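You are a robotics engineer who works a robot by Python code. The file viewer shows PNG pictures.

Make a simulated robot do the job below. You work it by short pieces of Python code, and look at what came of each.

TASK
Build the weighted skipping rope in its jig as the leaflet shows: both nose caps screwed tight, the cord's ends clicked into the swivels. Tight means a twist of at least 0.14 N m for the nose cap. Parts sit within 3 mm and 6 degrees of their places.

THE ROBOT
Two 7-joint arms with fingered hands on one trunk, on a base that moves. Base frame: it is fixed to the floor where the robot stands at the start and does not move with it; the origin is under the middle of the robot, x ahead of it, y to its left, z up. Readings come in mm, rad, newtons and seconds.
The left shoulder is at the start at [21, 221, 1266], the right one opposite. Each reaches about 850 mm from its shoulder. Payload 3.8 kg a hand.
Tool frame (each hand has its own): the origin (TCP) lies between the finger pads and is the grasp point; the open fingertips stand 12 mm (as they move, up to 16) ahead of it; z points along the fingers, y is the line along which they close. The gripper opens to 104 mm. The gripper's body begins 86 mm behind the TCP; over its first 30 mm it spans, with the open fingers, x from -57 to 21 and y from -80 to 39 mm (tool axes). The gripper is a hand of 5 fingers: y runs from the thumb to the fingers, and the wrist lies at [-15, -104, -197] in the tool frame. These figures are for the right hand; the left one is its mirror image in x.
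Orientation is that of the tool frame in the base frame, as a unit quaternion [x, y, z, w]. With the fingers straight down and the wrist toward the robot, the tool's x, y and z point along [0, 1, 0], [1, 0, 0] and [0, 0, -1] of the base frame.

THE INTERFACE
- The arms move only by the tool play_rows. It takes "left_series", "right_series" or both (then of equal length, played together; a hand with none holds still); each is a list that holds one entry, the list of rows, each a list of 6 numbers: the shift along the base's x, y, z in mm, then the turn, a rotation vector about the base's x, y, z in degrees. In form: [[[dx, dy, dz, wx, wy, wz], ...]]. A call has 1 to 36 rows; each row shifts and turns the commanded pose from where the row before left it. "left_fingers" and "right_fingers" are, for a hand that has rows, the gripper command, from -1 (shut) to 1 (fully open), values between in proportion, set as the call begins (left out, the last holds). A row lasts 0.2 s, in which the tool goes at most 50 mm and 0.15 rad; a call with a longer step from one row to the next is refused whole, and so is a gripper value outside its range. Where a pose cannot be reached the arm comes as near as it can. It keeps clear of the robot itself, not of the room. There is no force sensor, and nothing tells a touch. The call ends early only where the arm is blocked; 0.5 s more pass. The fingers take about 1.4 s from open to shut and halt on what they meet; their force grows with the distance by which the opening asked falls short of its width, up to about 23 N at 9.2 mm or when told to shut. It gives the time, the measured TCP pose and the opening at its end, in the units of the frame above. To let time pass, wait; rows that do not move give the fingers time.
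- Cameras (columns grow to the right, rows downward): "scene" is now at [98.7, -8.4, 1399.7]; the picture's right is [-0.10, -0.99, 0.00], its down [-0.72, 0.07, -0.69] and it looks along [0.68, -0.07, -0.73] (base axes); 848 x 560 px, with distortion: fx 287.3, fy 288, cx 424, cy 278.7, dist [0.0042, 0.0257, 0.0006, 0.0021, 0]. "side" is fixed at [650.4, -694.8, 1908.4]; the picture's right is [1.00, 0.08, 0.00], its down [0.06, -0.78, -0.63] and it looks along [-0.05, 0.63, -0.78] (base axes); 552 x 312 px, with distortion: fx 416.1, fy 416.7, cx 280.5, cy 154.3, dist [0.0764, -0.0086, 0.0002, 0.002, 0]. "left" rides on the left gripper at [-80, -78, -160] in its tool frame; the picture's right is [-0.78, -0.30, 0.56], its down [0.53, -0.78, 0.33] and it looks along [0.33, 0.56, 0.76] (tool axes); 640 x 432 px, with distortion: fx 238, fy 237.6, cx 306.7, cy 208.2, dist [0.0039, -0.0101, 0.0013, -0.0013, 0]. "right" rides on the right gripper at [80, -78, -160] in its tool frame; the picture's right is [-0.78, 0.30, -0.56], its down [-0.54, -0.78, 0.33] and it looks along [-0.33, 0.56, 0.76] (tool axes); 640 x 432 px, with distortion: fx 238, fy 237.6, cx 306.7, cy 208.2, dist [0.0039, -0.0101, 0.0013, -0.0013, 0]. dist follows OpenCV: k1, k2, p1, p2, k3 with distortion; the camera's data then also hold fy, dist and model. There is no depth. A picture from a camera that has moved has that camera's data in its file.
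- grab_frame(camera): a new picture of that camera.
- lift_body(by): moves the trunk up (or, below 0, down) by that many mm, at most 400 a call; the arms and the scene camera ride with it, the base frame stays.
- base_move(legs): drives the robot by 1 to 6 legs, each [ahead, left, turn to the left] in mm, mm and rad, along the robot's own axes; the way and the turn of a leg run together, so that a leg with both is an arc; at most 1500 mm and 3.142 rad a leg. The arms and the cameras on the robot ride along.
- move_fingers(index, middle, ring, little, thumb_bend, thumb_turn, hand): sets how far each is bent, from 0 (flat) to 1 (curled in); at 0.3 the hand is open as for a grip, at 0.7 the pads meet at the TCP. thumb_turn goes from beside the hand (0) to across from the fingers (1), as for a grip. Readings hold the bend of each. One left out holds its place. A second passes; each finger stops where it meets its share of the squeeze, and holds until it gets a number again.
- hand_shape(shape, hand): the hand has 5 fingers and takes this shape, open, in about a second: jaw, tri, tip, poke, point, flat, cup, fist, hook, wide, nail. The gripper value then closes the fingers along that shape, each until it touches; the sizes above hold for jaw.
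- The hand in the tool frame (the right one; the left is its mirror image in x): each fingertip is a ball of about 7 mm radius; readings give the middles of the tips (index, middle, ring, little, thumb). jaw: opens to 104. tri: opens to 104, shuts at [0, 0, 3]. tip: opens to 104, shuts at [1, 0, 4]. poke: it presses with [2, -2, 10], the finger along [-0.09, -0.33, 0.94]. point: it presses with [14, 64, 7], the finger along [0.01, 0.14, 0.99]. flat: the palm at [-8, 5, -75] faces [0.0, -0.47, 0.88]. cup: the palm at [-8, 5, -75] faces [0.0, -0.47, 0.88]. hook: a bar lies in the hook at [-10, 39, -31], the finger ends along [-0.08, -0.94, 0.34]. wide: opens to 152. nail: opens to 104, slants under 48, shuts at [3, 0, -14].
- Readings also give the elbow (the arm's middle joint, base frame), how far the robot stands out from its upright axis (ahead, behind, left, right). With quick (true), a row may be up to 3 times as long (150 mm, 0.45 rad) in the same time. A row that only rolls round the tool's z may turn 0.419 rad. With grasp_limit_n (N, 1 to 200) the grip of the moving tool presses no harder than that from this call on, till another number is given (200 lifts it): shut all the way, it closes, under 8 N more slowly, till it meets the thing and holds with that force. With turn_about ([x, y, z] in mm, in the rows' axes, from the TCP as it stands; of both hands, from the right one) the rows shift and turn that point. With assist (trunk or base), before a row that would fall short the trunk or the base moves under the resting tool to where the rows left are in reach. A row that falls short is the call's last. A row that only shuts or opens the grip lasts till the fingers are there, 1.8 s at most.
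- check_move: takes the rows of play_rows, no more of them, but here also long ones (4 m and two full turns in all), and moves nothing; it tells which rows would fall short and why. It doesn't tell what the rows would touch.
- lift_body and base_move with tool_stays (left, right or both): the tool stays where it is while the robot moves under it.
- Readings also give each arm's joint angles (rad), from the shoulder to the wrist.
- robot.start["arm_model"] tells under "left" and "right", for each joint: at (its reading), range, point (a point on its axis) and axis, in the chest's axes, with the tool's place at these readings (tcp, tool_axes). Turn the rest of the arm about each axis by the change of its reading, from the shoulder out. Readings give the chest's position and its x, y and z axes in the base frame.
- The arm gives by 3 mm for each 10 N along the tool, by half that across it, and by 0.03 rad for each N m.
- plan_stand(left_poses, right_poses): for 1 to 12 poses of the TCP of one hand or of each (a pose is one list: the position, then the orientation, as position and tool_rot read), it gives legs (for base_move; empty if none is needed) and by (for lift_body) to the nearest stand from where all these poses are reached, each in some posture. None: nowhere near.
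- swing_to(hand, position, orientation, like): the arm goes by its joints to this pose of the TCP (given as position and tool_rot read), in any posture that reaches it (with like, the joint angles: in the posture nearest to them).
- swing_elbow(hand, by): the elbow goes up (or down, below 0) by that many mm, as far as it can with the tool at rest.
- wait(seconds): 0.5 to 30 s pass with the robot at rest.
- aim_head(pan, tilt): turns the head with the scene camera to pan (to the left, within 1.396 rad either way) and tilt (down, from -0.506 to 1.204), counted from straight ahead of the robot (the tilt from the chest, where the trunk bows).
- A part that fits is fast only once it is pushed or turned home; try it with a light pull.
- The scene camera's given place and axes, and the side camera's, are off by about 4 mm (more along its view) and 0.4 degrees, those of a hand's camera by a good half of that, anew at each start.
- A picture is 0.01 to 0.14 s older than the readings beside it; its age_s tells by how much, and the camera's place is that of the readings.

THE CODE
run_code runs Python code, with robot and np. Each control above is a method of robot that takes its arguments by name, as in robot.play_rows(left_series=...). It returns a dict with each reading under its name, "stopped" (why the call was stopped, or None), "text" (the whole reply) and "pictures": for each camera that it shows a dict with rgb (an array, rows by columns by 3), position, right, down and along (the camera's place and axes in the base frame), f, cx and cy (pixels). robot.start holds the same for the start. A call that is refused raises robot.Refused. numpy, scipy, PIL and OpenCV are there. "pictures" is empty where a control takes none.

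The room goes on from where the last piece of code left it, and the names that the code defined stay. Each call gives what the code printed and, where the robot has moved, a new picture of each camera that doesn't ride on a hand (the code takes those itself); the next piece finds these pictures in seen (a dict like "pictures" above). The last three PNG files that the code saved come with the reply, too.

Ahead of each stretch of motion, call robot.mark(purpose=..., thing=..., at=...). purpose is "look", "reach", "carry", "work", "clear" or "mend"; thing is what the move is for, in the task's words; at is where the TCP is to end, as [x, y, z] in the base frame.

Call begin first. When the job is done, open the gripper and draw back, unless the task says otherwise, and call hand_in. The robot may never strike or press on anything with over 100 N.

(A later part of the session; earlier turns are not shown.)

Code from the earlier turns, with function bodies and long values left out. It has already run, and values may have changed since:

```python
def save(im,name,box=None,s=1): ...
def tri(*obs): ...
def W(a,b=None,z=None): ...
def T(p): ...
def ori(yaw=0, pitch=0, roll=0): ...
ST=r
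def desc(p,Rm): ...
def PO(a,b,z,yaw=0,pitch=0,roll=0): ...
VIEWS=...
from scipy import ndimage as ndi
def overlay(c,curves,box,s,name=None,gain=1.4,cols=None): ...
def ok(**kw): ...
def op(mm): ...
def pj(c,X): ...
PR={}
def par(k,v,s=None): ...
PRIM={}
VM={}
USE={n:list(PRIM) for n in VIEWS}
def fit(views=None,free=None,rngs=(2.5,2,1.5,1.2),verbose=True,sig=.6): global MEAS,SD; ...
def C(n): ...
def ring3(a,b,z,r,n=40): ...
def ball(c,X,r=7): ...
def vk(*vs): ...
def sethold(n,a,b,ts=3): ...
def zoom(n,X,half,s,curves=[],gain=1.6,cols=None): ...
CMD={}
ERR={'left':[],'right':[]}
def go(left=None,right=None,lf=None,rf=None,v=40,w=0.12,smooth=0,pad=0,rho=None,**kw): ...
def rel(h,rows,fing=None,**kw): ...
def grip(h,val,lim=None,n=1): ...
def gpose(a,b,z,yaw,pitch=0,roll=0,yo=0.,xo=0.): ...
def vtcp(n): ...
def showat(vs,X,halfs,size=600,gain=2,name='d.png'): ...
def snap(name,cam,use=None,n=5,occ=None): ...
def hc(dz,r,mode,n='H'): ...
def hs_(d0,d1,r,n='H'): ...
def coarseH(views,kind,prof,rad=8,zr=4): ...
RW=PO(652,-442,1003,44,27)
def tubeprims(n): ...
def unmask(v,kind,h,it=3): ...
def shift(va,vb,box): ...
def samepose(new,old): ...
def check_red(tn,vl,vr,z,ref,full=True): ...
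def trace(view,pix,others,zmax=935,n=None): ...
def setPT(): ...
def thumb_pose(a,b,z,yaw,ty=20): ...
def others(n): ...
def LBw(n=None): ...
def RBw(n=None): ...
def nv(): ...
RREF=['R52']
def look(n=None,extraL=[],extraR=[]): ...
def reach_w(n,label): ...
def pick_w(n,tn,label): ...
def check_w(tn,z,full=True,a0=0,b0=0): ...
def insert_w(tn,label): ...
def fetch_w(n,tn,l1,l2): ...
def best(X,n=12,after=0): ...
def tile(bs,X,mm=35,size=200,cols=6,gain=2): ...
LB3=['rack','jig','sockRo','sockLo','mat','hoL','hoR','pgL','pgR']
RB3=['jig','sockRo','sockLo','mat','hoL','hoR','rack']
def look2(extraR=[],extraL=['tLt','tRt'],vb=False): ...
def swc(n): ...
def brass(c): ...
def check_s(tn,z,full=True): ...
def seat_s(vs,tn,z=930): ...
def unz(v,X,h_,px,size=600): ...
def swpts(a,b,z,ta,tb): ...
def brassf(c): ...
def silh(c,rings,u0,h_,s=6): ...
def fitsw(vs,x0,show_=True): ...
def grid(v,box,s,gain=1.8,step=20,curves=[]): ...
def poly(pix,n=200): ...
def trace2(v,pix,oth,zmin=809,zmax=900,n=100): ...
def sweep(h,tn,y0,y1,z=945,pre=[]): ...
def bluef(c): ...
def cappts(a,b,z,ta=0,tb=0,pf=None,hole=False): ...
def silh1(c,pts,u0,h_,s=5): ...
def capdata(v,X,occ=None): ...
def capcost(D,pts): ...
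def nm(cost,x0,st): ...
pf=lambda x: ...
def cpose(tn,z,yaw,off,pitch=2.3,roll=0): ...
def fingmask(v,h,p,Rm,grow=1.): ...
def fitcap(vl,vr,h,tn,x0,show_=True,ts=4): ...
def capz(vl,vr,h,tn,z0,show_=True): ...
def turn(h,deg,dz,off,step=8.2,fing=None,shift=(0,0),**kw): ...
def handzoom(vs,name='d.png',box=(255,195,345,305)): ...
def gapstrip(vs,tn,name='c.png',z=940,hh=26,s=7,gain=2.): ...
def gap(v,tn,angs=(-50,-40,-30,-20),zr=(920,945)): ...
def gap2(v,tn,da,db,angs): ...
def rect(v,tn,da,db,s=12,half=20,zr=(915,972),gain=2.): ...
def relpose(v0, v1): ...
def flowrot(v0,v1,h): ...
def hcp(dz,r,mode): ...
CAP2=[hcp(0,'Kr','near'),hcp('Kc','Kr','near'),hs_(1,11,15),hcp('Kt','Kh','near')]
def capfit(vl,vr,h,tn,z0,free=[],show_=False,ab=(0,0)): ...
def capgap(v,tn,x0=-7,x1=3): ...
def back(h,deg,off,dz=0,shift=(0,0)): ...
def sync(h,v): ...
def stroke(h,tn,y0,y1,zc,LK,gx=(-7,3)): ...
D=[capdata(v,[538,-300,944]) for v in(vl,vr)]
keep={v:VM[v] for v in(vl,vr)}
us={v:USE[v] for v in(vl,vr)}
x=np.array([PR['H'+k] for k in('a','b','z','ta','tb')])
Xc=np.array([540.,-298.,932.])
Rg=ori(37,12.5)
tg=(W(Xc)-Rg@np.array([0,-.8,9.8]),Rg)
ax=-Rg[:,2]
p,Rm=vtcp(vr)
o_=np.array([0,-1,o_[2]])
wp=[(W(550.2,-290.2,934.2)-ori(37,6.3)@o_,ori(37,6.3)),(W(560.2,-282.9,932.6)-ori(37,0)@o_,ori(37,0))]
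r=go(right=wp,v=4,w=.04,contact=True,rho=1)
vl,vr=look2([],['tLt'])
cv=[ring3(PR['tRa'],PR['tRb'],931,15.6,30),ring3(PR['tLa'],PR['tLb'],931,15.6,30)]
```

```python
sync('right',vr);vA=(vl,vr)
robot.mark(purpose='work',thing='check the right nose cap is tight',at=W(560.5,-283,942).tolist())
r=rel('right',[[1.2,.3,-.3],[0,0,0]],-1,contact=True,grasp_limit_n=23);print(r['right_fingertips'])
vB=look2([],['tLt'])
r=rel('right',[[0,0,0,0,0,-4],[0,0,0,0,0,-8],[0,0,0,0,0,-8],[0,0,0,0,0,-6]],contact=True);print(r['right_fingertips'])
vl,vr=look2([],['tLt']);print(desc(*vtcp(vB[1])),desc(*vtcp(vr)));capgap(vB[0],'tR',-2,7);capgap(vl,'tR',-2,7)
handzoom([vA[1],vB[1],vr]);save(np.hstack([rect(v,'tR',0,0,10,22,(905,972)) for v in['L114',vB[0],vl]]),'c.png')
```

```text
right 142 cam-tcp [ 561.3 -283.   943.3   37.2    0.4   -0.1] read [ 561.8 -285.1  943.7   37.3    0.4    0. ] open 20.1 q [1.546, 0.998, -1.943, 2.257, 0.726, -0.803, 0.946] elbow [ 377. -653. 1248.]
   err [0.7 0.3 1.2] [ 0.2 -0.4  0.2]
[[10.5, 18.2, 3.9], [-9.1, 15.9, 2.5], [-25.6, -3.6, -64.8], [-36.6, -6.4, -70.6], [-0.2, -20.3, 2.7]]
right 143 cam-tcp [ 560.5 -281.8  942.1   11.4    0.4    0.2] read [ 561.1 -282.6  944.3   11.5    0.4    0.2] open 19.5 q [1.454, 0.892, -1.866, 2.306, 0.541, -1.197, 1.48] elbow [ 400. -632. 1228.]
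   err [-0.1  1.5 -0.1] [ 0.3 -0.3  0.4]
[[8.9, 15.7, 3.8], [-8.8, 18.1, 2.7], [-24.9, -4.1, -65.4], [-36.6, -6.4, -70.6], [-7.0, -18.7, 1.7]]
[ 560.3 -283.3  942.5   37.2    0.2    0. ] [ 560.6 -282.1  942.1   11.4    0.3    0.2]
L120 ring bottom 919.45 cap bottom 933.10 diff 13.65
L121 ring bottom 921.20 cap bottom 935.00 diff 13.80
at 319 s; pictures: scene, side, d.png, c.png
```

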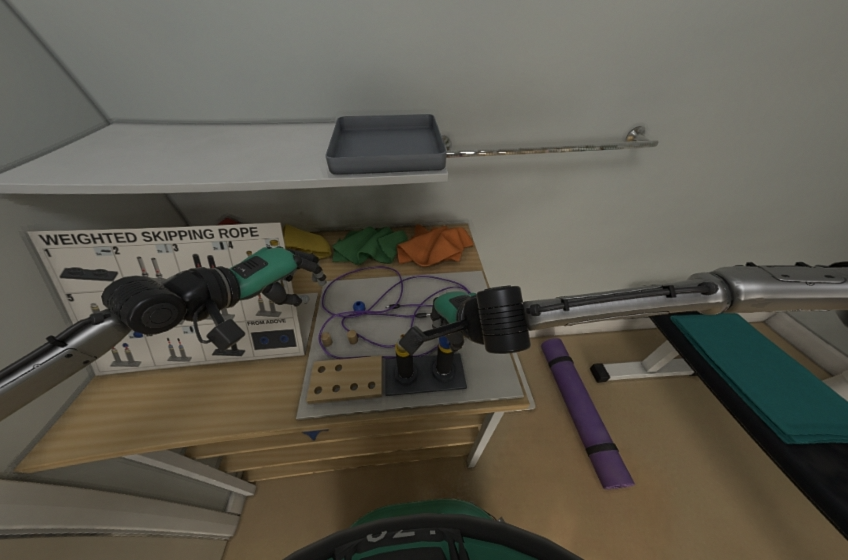

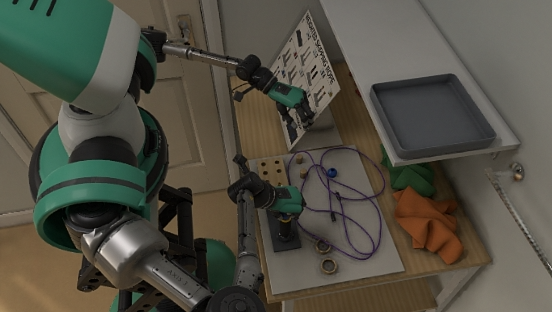

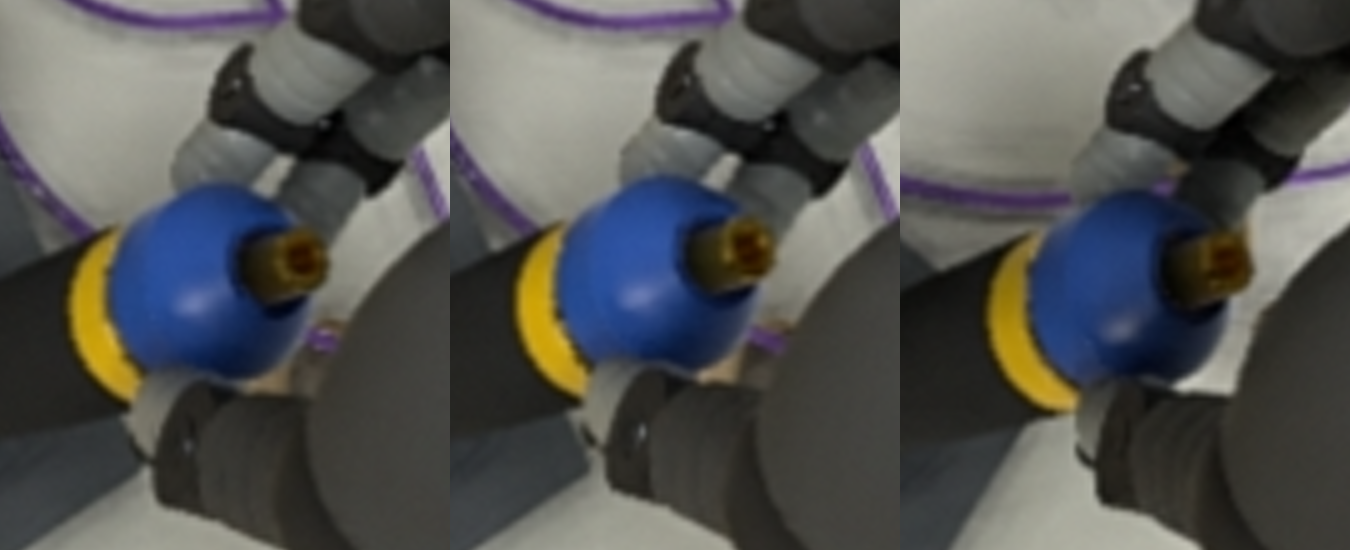

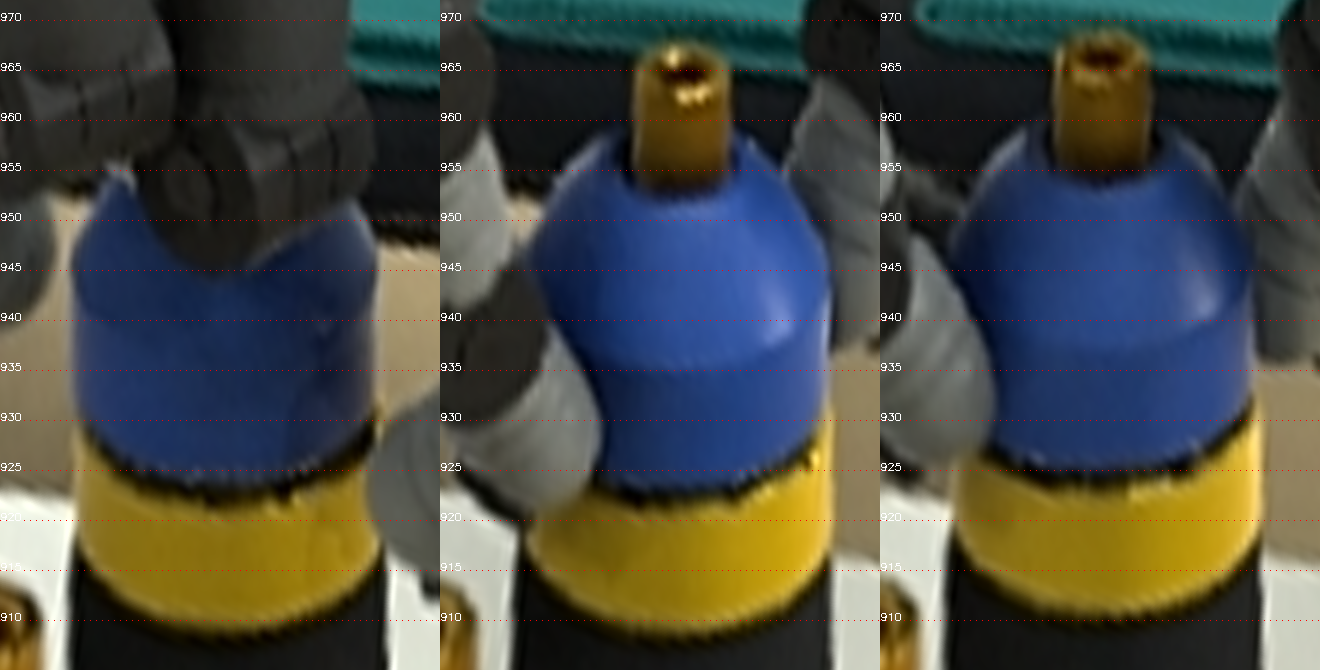

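```python
vH=look2([],['tLt']);flowrot(vr,vH[1],'right');q0=ST['right_joint angles'];print({k:v for k,v in ST.items() if k.startswith('right')})
robot.mark(purpose='clear',thing='right nose cap',at=W(560,-283,990).tolist())
r=grip('right',op(46));vl,vr=look2([],['tLt']);print(desc(*vtcp(vH[1])),desc(*vtcp(vr)))
flowrot(vH[1],vr,'right');capgap(vl,'tR',-4,5);print(np.array(ST['right_joint angles'])-q0)
save(np.hstack([rect(v,'tR',0,0,10,22,(905,972)) for v in['L110','L114',vl]]),'c.png');print({k:v for k,v in ST.items() if k.startswith('right')})
```

```text
n 165 shift [-0.    0.   -0.02] rot [-0.001 -0.    -0.   ] mad 0.029
{'right_position': [616.4, -121.3, 944.3], 'right_tool_rot': [0.522, 0.853, 0.004, 0.0], 'right_opening': 19.5, 'right_shape': 'tri', 'right_bend': [0.63, 0.62, 1.0, 1.0, 0.62, 1.0], 'right_fingertips': [[8.9, 15.7, 3.8], [-8.8, 18.1, 2.7], [-24.9, -4.1, -65.4], [-36.6, -6.4, -70.6], [-7.0, -18.7, 1.7]], 'right_joint angles': [1.454, 0.892, -1.866, 2.306, 0.541, -1.197, 1.48], 'right_elbow': [554.8, -501.0, 1228.4], "right joints allow a turn about the tool's z of": [1.745, -0.873]}
right 144 cam-tcp [ 560.6 -282.9  942.9   11.1    0.4    0. ] read [ 561.5 -284.6  943.7   11.1    0.4    0.1] open 46.3 q [1.454, 0.888, -1.864, 2.304, 0.543, -1.204, 1.482] elbow [ 403. -629. 1227.]
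   err [0.  0.4 0.7] [ 0.1 -0.4  0.1]
[[9.4, 29.9, 4.2], [-8.9, 30.0, 4.4], [-25.4, -7.1, -56.5], [-36.8, -6.8, -63.0], [0.3, -31.6, 3.8]]
[ 560.6 -282.1  942.1   11.4    0.3    0.2] [ 561.3 -282.7  942.4   11.1    0.4    0.1]
n 151 shift [ 0.64 -0.93 -0.05] rot [-0.011 -0.019 -0.348] mad 0.155
L123 ring bottom 920.10 cap bottom 933.70 diff 13.60
[ 0.    -0.004  0.002 -0.002  0.002 -0.007  0.002]
{'right_position': [617.3, -123.1, 943.7], 'right_tool_rot': [0.525, 0.851, 0.003, 0.001], 'right_opening': 46.3, 'right_shape': 'tri', 'right_bend': [0.52, 0.52, 0.96, 0.97, 0.52, 1.0], 'right_fingertips': [[9.4, 29.9, 4.2], [-8.9, 30.0, 4.4], [-25.4, -7.1, -56.5], [-36.8, -6.8, -63.0], [0.3, -31.6, 3.8]], 'right_joint angles': [1.454, 0.888, -1.864, 2.304, 0.543, -1.204, 1.482], 'right_elbow': [557.4, -497.6, 1227.2], "right joints allow a turn about the tool's z of": [1.745, -0.873]}
at 321 s; pictures: scene, side, c.png
```

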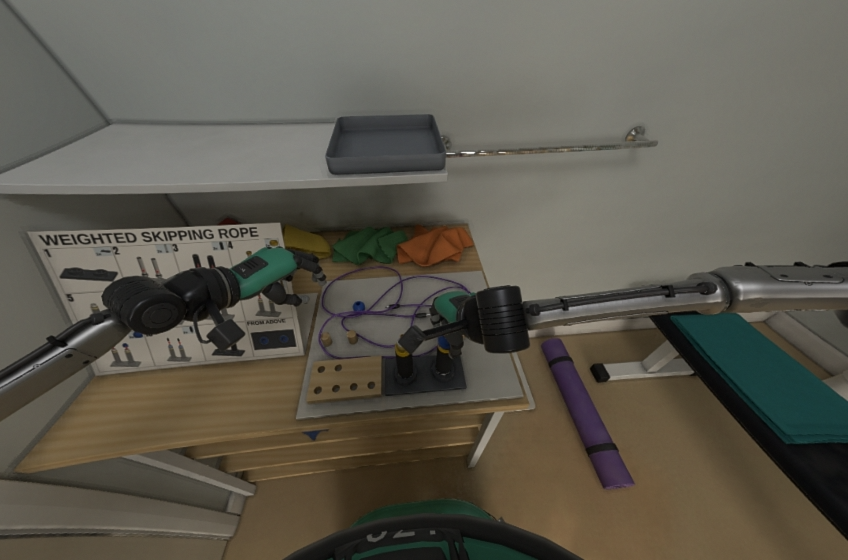

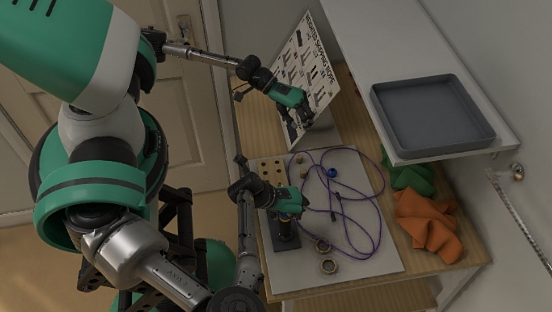

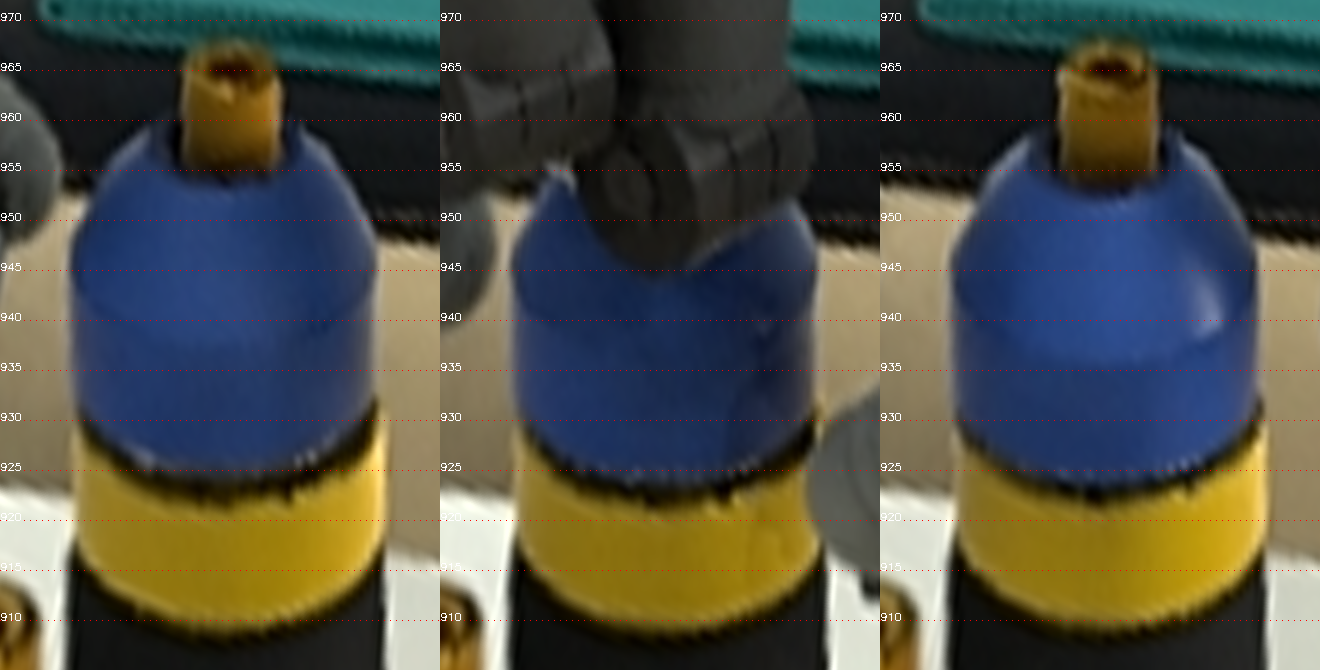

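```python
sync('right',vr)
D=[capdata(v,[754,-92,820]) for v in(vl,'R77','R119')]
x1=nm(lambda x:capcost(D,cappts(x[0],x[1],PR['zm'],pf=[15,12,12.3,18,7.8,24])),[754,-92],[1,1]);print(x1)
PR['cap1a'],PR['cap1b']=x1;CY=-58;CR=6
tg=gpose(*x1,PR['zm']+12.8,CY,2,CR,yo=-.5);pre=(tg[0]+[0,0,30],tg[1])
wl=[PO(690,-65,975,-48,15,3),PO(742,-90,915,-55,4,CR),PO(x1[0]-1,x1[1],875,CY,2,CR),pre]
wr=[PO(561,-283,985,13,1),PO(600,-360,1003,30,14),RW]
assert ok(left=wl+[tg],right=wr)
for w_ in wl+[tg]:
    wz=T(w_[0]+w_[1]@np.array([15,-104,-197]));pa=633+(wz[2]-808)*150/256;print(wz.round(0),'to leaflet edge',np.hypot((pa-wz[0])*.863,29-wz[1]).round(0))
robot.mark(purpose='reach',thing='second nose cap',at=tg[0].tolist())
CMD['left']=[vtcp(vl)[0]-np.median(ERR['left'][-12:],0),CMD['left'][1]]
r=go(left=wl,right=wr,lf=op(39),v=26,contact=True);print(r['left_fingertips'])
vl,vr=nv();snap(vl,'left',LB3);snap(vr,'right',RB3+['tLt']);fit([vl,vr],free=vk(vl,vr),rngs=(3,2,1.5,1.2));RREF[0]=vr
D=[capdata(vl,[*x1,820],VM[vl]&(bluef(C(vl))<.5))]
x1=nm(lambda x:capcost(D,cappts(x[0],x[1],PR['zm'],pf=[15,12,12.3,18,7.8,24])),x1,[1,1]);print(x1)
p,Rm=vtcp(vl);print(desc(p,Rm))
tp=np.array(ST['left_fingertips'])[[0,1,4]];Rt=ori(CY,2,CR);pt=W(*x1,PR['zm']+12.8)-Rt@np.array([0,-.5,0])
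save(zoom(vl,W(*x1,820),80,6,[W(q) for q in cappts(*x1,PR['zm'],hole=True)]+[ball(C(vl),pt+Rt@t) for t in tp],1.8),'c.png')
save(np.hstack([VIEWS[vl][1]['rgb'],VIEWS[vr][1]['rgb']]),'d.png')
```

```text
[752.52845955 -93.06280136]
[ 592.   51. 1139.] to leaflet edge 204.0
[ 670.    3. 1105.] to leaflet edge 121.0
[ 688.   -2. 1069.] to leaflet edge 90.0
[ 689.   -3. 1045.] to leaflet edge 78.0
[ 689.   -3. 1015.] to leaflet edge 64.0
left 145 cam-tcp [753.2 -93.9 850.9 -58.1   2.1   6.2] read [752.1 -93.4 851.5 -58.    2.2   6.1] open 36.7 q [0.738, 0.482, -0.815, 1.264, 1.098, -0.911, -0.658] elbow [ 389.  135. 1076.]
right 146 cam-tcp [ 650.9 -442.3 1003.1   44.2   27.1   -0.1] read [ 652.1 -444.2 1005.    44.2   27.1   -0.1] open 46.2 q [1.456, 1.48, -1.815, 1.976, 2.52, -0.243, -1.225] elbow [ 253. -710. 1252.]
   err [ 0.4 -0.4 -0.2] [ 0.1 -0.2 -0.1]
   err [-1.1 -0.3  0.1] [-0.  -0.1  0.2]
[[-8.2, 26.2, 3.8], [8.4, 26.0, 4.2], [25.7, -7.0, -55.3], [35.9, -8.0, -62.0], [0.0, -26.9, 3.1]]
L124 152 mad 0.27 [ 0.72 -1.34 -0.86  0.09 -0.04  0.08]
R124 149 mad 0.31 [ 0.02  0.34 -0.26  0.02 -0.02 -0.04]

[753.69556618 -92.69853439]
[751.8 -94.8 851.2 -58.    2.    6.1]
at 324 s; pictures: scene, side, c.png, d.png
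```

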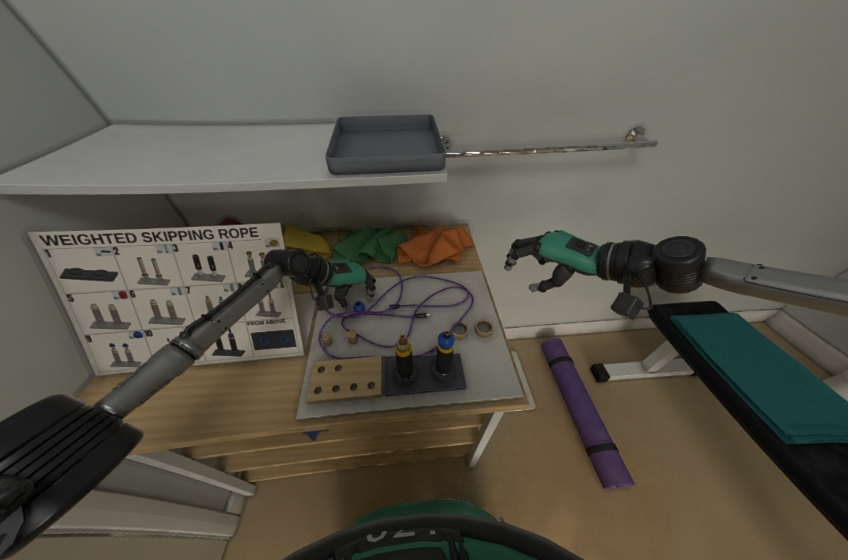

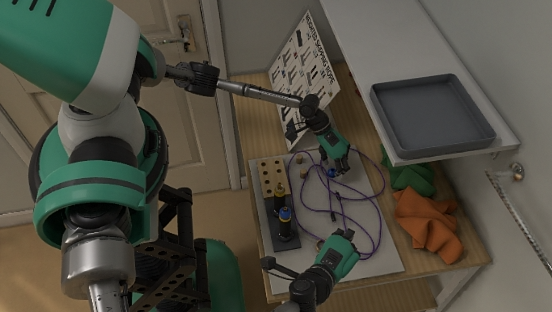

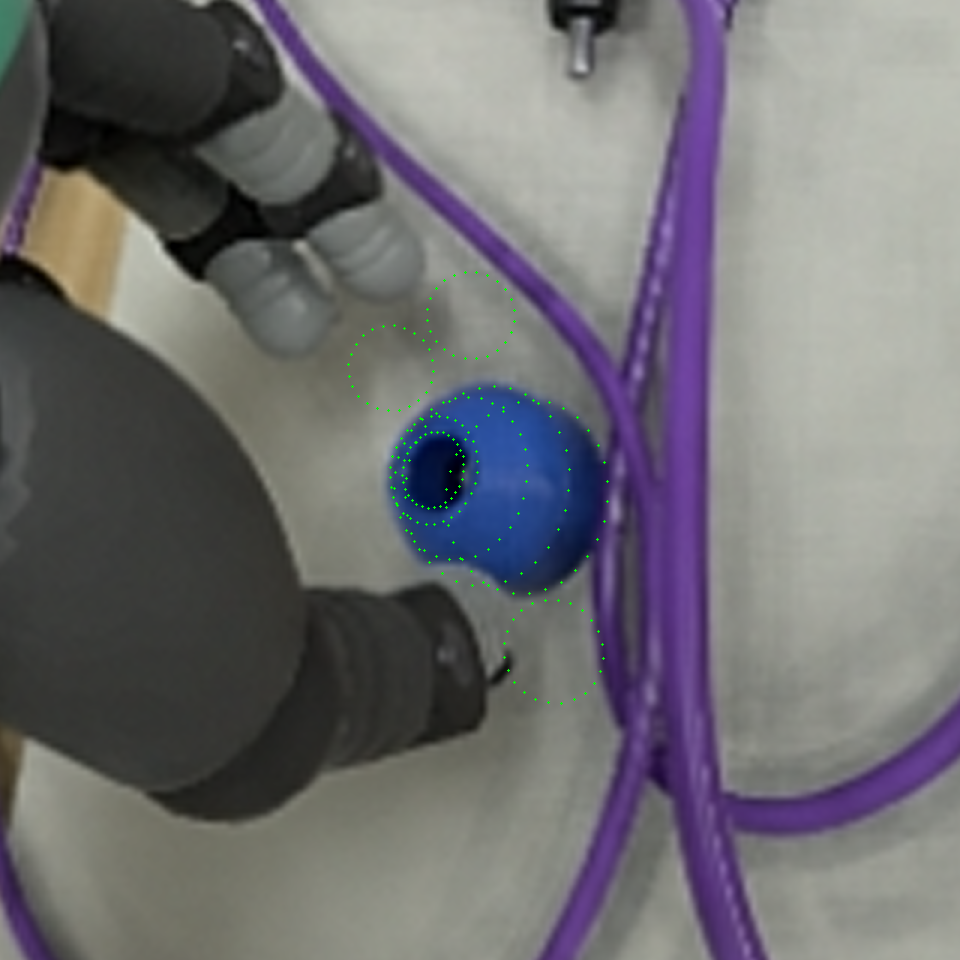

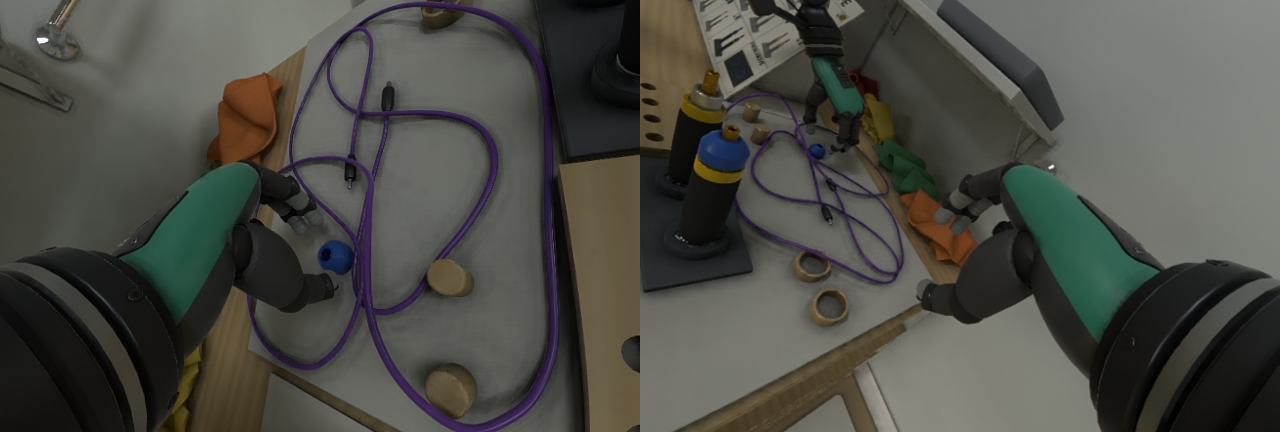

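```python
def look3(extraL=[],extraR=['tLt'],vb=False):
    vl,vr=nv();snap(vl,'left',LB3+extraL);snap(vr,'right',RB3+extraR);samepose(vr,RREF[0]);fit([vl,vr],free=vk(vl,vr),rngs=(2.5,1.5,1.2),verbose=vb);RREF[0]=vr;return vl,vr
sync('left',vl);p,Rm=vtcp(vl);d=T(gpose(*x1,PR['zm']+12.6,CY,2,CR,yo=-.3,xo=-.8)[0]-p);print(d)
r=rel('left',[[d[0]*.6,d[1]*.6,d[2]*.3],[d[0]*.4,d[1]*.4,d[2]*.4],[0,0,d[2]*.2],[0,0,d[2]*.1]],contact=True)
vl,vr=look3();p,Rm=vtcp(vl)
x2=nm(lambda x,D=[capdata(vl,[*x1,820],VM[vl]&(bluef(C(vl))<.5))]:capcost(D,cappts(x[0],x[1],PR['zm'],pf=[15,12,12.3,18,7.8,24])),x1,[1,1]);print(x2)
e=Rm.T@(W(*x2,816)-p);print(desc(p,Rm),e,r['left_fingertips'],T(np.array([p+Rm@np.array(t) for t in r['left_fingertips']])).round(1))
X=W(*x2,820);save(np.hstack([zoom(vl,X,60,5,[W(q) for q in cappts(*x2,PR['zm'],hole=True)],1.8),zoom(vr,X,30,10,[],1.8)]),'c.png')
```

```text
[  2.73521633   2.23217171 -30.31138115]
left 147 cam-tcp [755.9 -91.7 822.3 -58.1   2.1   6.2] read [754.7 -90.8 822.4 -58.    2.2   6.1] open 36.8 q [0.728, 0.442, -0.819, 1.162, 1.119, -0.859, -0.737] elbow [ 390.  125. 1071.]
   err [1.4 0.8 1.4] [ 0.  -0.2 -0.1]
[753.74244118 -92.35478439]
[754.9 -92.4 823.2 -57.9   2.1   6.1] [-1.72286002 -0.92353712  7.04192593] [[-8.2, 26.2, 3.8], [8.4, 26.0, 4.2], [25.7, -7.0, -55.3], [35.9, -8.0, -62.0], [0.0, -26.9, 3.1]] [[ 762.3 -118.8  819.5]
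 [ 776.2 -109.9  820.9]
 [ 766.8  -74.2  880.6]
 [ 774.1  -68.1  888.3]
 [ 741.   -69.5  819.2]]
at 325 s; pictures: scene, side, c.png
```

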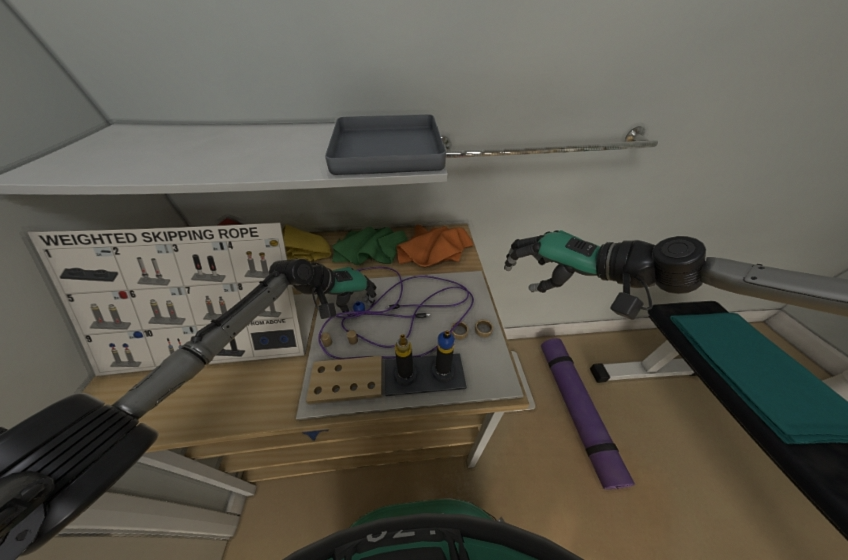

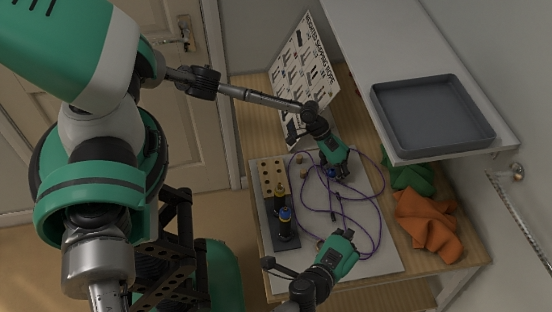

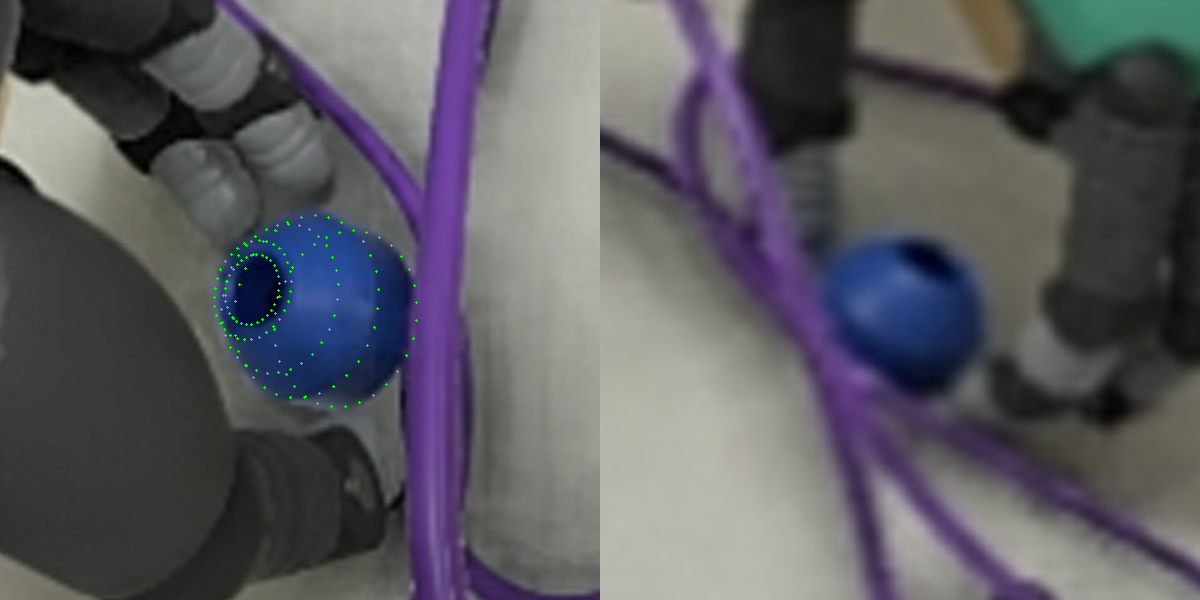

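```python
r=rel('left',[[-.4,-.1,-3.2]],contact=True)
r=rel('left',[[0,0,0]]*4,-1,contact=True,grasp_limit_n=12)
vl,vr=look3();p,Rm=vtcp(vl);print(desc(p,Rm),r['left_fingertips'],T(np.array([p+Rm@np.array(t) for t in r['left_fingertips']])).round(1))
x3=nm(lambda x,D=[capdata(vl,[*x1,820],VM[vl]&(bluef(C(vl))<.5))]:capcost(D,cappts(x[0],x[1],PR['zm'],pf=[15,12,12.3,18,7.8,24])),x2,[1,1]);print(x3)
COFF=Rm.T@(W(*x3,PR['zm'])-p);print(COFF)
X=W(*x2,820);save(np.hstack([zoom(vl,X,60,5,[W(q) for q in cappts(*x3,PR['zm'],hole=True)],1.8),zoom(vr,X,30,10,[],1.8)]),'c.png')
```

```text
left 148 cam-tcp [754.6 -92.  822.5 -58.    2.    6.3] read [754.3 -90.9 822.  -58.1   1.9   6.3] open 38.7 q [0.728, 0.44, -0.82, 1.161, 1.114, -0.857, -0.737] elbow [ 390.  122. 1070.]
   err [0.4 0.6 4.8] [ 0.2 -0.2  0.1]
left 149 cam-tcp [755.7 -92.9 821.8 -58.    1.8   6.3] read [754.3 -90.5 822.3 -58.    1.8   6.3] open 19.0 q [0.73, 0.44, -0.82, 1.159, 1.11, -0.86, -0.733] elbow [ 390.  122. 1070.]
   err [ 1.6 -0.3  4. ] [ 0.3 -0.2  0. ]
[754.5 -92.4 822.6 -57.9   1.7   6.3] [[-9.4, 12.1, 3.8], [8.8, 12.6, 4.3], [24.0, -6.9, -64.3], [35.7, -6.5, -68.9], [1.3, -25.5, 2.6]] [[ 753.4 -107.5  818.1]
 [ 769.1  -98.2  819.7]
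 [ 764.   -75.9  888.9]
 [ 773.5  -70.2  894.8]
 [ 742.4  -70.   819.4]]
[752.94385719 -87.98710861]
[-0.56798001 -4.99117592 14.22504393]
at 328 s; pictures: scene, side, c.png
```

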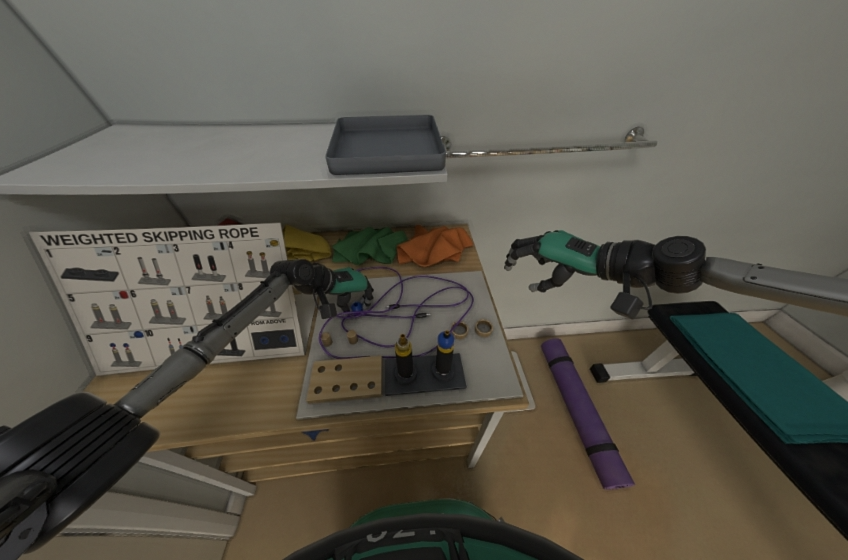

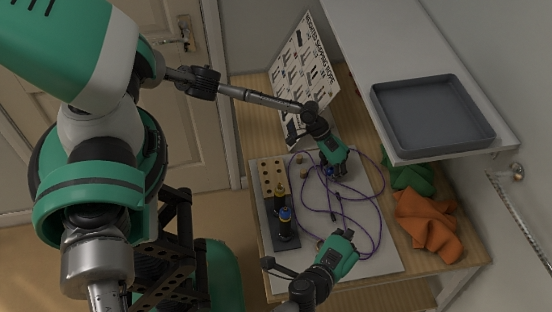

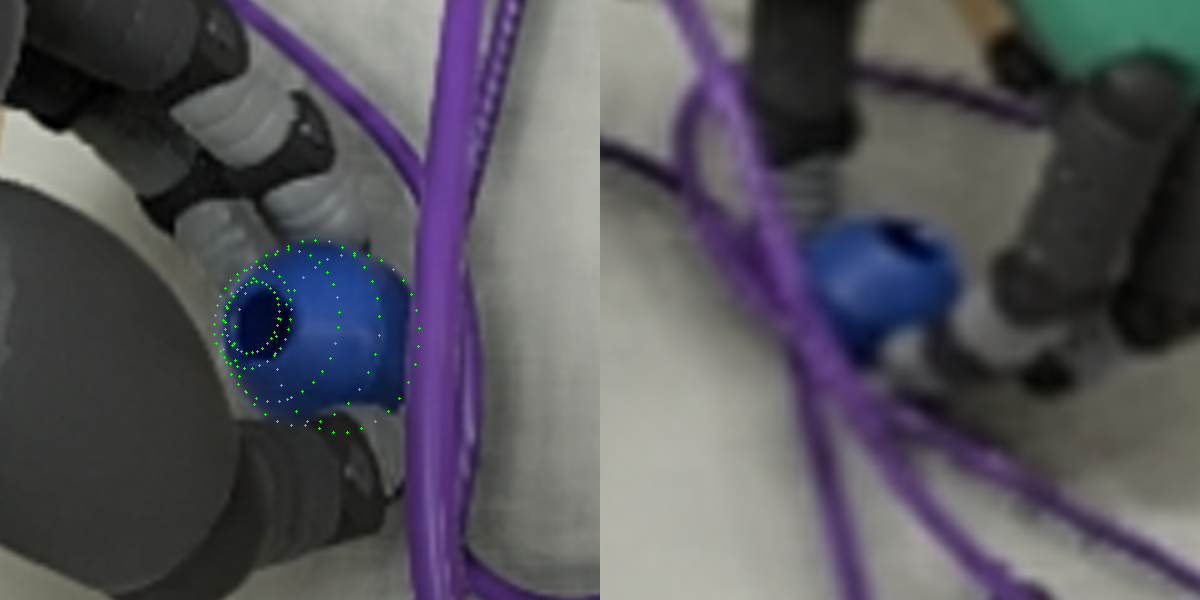

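```python
sync('left',vl)
robot.mark(purpose='carry',thing='nose cap onto the left core',at=W(PR['tLa'],PR['tLb'],950).tolist())
vA=vl
r=rel('left',[[.8,.2,4],[1,.3,8],[0,0,8],[0,0,4]],contact=True)
vl,vr=look3();p,Rm=vtcp(vl);print(desc(p,Rm),r['left_fingertips'])
box=(295,195,385,305);handzoom([vA,vl],'d.png',box);save(zoom(vr,W(755,-88,840),30,12,[],1.8),'c.png')
```

```text
left 150 cam-tcp [757.1 -91.2 840.1 -58.    2.1   6.2] read [756.  -91.2 842.7 -58.1   2.1   6.2] open 18.3 q [0.738, 0.464, -0.81, 1.218, 1.107, -0.897, -0.696] elbow [ 390.  134. 1075.]
   err [ 0.8  0.6 -6.4] [-0.  -0.2 -0. ]
[756.  -91.7 841.5 -58.    2.1   6.2] [[-8.8, 13.1, 5.1], [9.3, 14.4, 3.8], [24.1, -4.9, -65.9], [37.1, -4.8, -69.7], [1.3, -25.5, 2.6]]
at 330 s; pictures: scene, side, d.png, c.png
```

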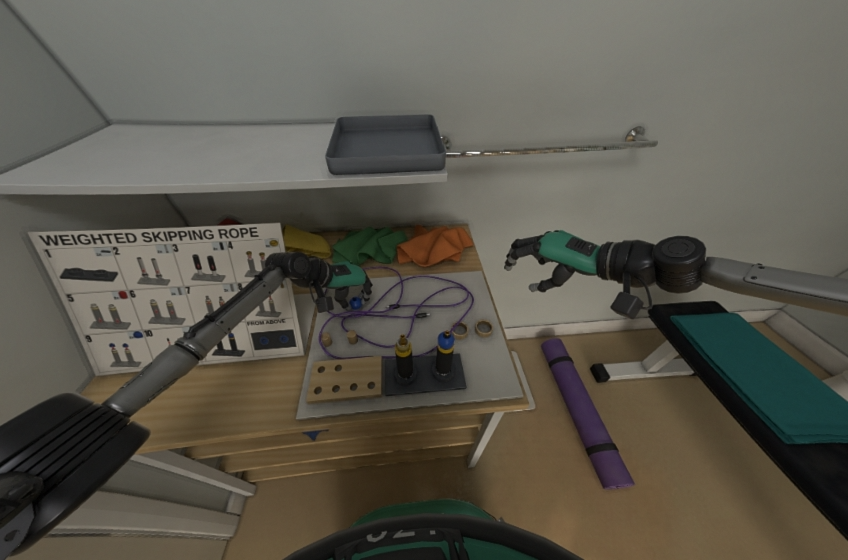

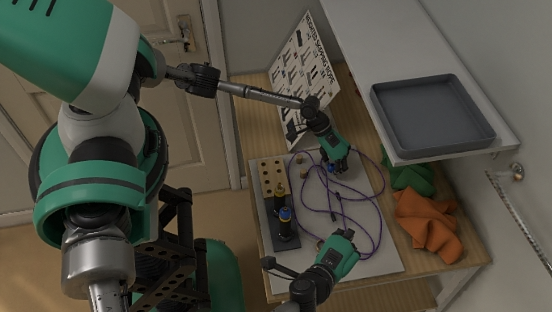

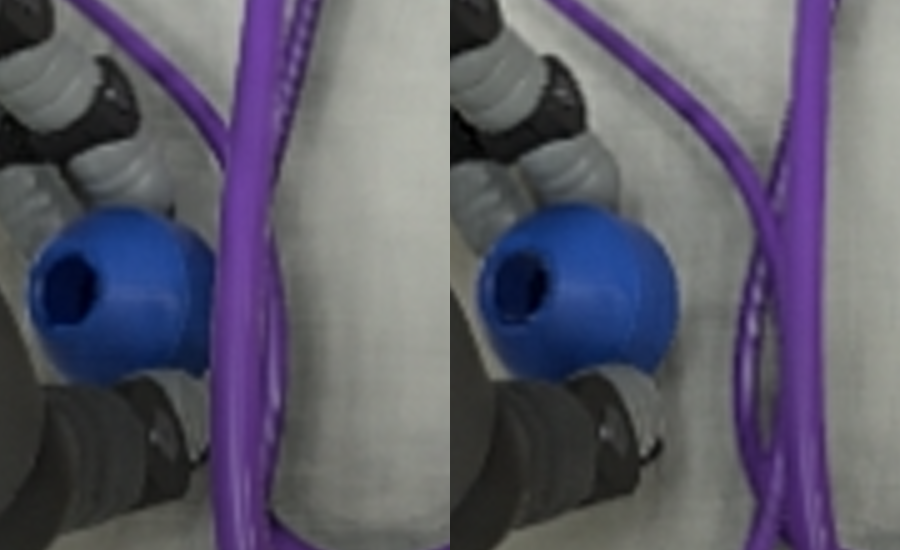

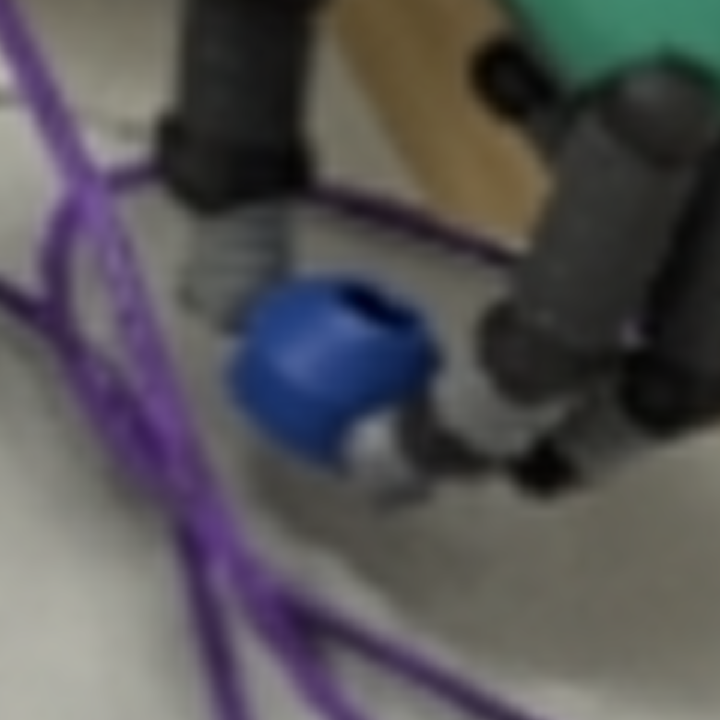

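```python
sync('left',vl);a0,b0,z0=T(vtcp(vl)[0]);COFF=np.array([-.8,-4.7,13.6])
tg=cpose('tL',970.5,28,COFF,2,6);at,bt,zt_=T(tg[0])
r=go(left=[PO(a0-2,b0-2,z0+40,CY,2,6),PO(730,-110,935,-48,2,6),PO(640,-165,zt_+4,-10,2,6),PO(at+12,bt+6,zt_+10,24,2,6),PO(at,bt,zt_+6,28,2,6),tg],v=26,w=.13,contact=True);print(r['left_fingertips'])
vl,vr=look3([],[]);p,Rm=vtcp(vl);print(desc(p,Rm))
CPF=[15,12,12.3,18,7.8,24];CAPH=[hc(0,15,'near'),hc(12,15,'near'),hs_(0,12,15),hc(23.7,6.0,'all')]
x,off=fitcap(vl,vr,'left','tL',list(T(p+Rm@COFF))+[0,0])
```

```text
left 151 cam-tcp [ 563.9 -200.2  983.    27.9    2.3    5.9] read [ 563.4 -199.   985.3   27.9    2.5    5.9] open 17.2 q [1.339, 0.281, -1.614, 1.967, 0.737, -2.011, 2.026] elbow [ 480.   71. 1191.]
   err [ 0.4  1.4 -1.3] [ 0.1 -0.3 -0.1]
[[-8.5, 11.4, 5.0], [9.3, 14.4, 3.8], [24.1, -4.9, -65.9], [37.1, -4.8, -69.7], [1.3, -25.5, 2.6]]
[ 563.3 -199.5  984.4   28.1    2.5    5.9]
silh [ 560.2 -201.7  970.4    1.5    1.7]
L128 28 mad 0.19 [-1.1   0.19 -0.78  0.02  0.14  0.16]
R128 18 mad 0.25 [-0.05  0.32 -0.62 -0.04 -0.01 -0.05]
Ha 559.0(0.5), Hb -202.6(0.4), Hta -3.4(1.5), Htb 2.3(1.5), Hz 970.7(0.4)
OFF -0.55 0.49 z 970.74 tilt -3.4 2.3 in tool [-2.  -5.8 13.3]
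at 333 s; pictures: scene, side, c.png
```

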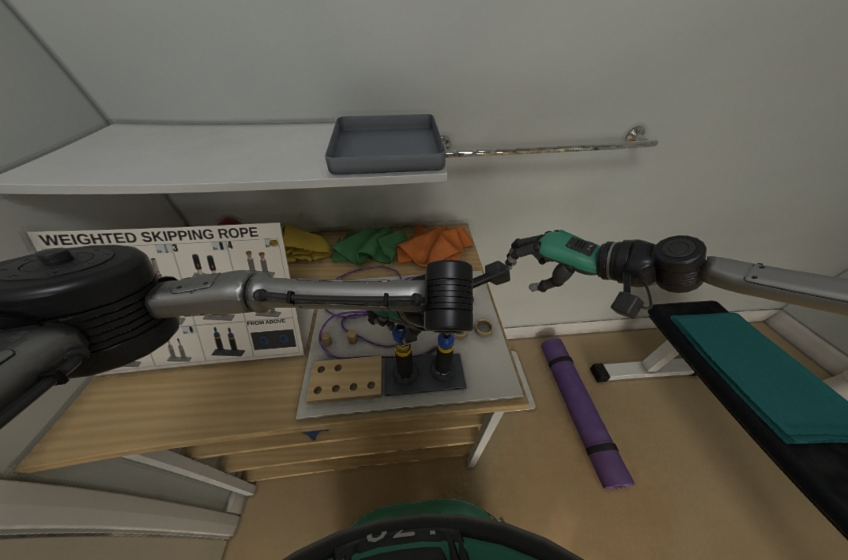

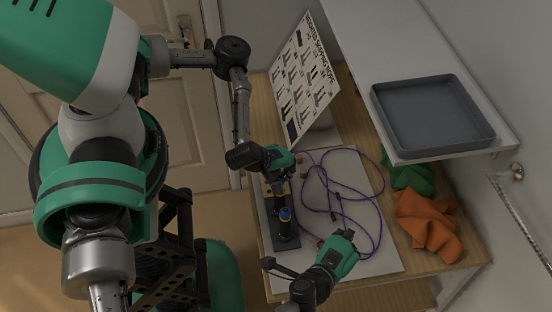

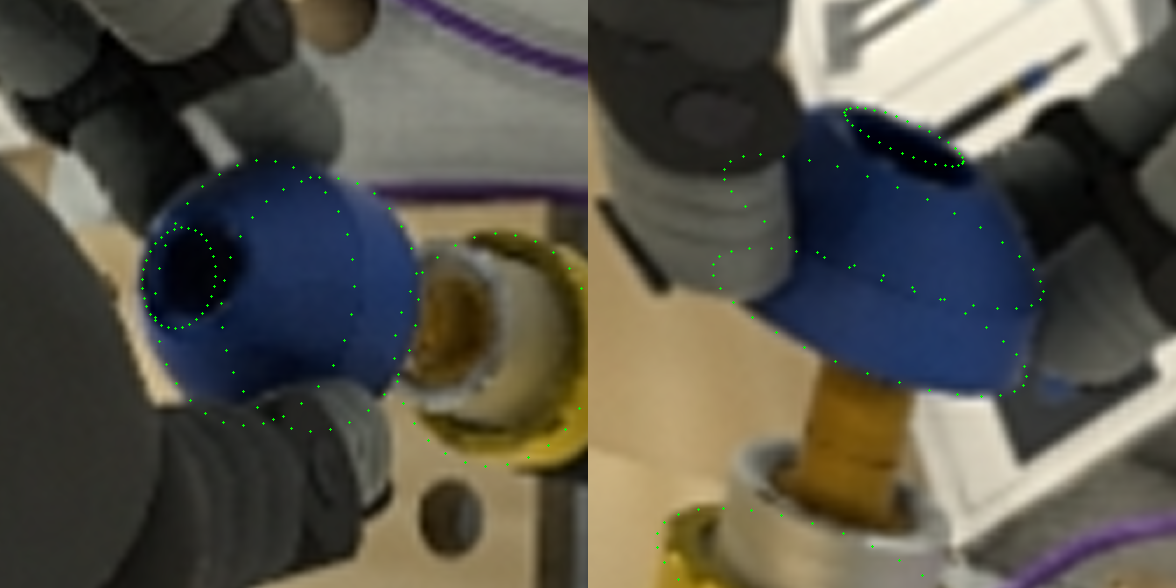

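```python
def capfit2(vl,vr,tn,x0,ts=4,rngs=(2.5,2,1.5,1.2,1.),hs=(40,34)):
    keep={v:VM[v] for v in(vl,vr)};us={v:USE[v] for v in(vl,vr)}
    for v in(vl,vr):
        a=VIEWS[v][1]['rgb'].astype(float);b=ndi.binary_opening((a[...,2]>a[...,0]*1.45+2)&(a[...,2]>a[...,1]*1.25)&(a[...,1]>a[...,0]*.98))
        VM[v]=~ndi.binary_dilation(b,iterations=2);USE[v]=['H']
    sethold('H',x0[0],x0[1],ts);par('Hz',x0[2],3);PR['Hta'],PR['Htb']=x0[3:];PRIM['H']=CAP2+[hcp('Kt','Kh','far')]
    fit([vl,vr],free=['Ha','Hb','Hz','Hta','Htb'],rngs=rngs)
    x=np.array([PR['H'+k] for k in('a','b','z','ta','tb')]);print('OFF',(x[:2]-[PR[tn+'a'],PR[tn+'b']]).round(2))
    showat([vl,vr],[x[0],x[1],x[2]+10],hs,gain=3,name='e.png')
    for v in(vl,vr): USE[v]=us[v];VM[v]=keep[v]
    return x
X0=[x[0],x[1],x[2]+4]
top=tri((C(vl),unz(vl,X0,42,(191,272),588)),(C(vr),unz(vr,X0,42,(906-588,147),588)));print(T(top[0]),top[1])
tp=T(top[0]);x=capfit2(vl,vr,'tL',[559.6,-202.4,tp[2]-23.5,(tp[0]-559.6)/23.5*57,(tp[1]+202.4)/23.5*57])
sw=tri((C('L124'),pj(C('L124'),W(np.array([[PR['tLa'],PR['tLb'],965.7]])))[0]),(C('R124'),pj(C('R124'),W(np.array([[PR['tLa'],PR['tLb'],965.7]])))[0]))
cv=[ring3(PR['tLa'],PR['tLb'],965.5,4.5,24)];X=W(PR['tLa'],PR['tLb'],960)
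save(np.hstack([zoom(v,X,h_,200/h_,cv,1.8) for v,h_ in(('L123',25),('R124',20),('R112',50))]),'c.png')
```

```text
[ 557.9407474  -202.70858984  993.9       ] [[-0.1, 0.4], [0.4, 0.2]]
L128 33 mad 0.17 [-1.1   0.19 -0.78  0.02  0.14  0.16]
R128 25 mad 0.21 [-0.05  0.32 -0.62 -0.04 -0.01 -0.05]
Ha 559.0(0.4), Hb -202.5(0.4), Hta -2.7(1.3), Htb 2.3(1.4), Hz 970.7(0.3)
OFF [-0.6   0.55]
at 333 s; pictures: e.png, c.png
```

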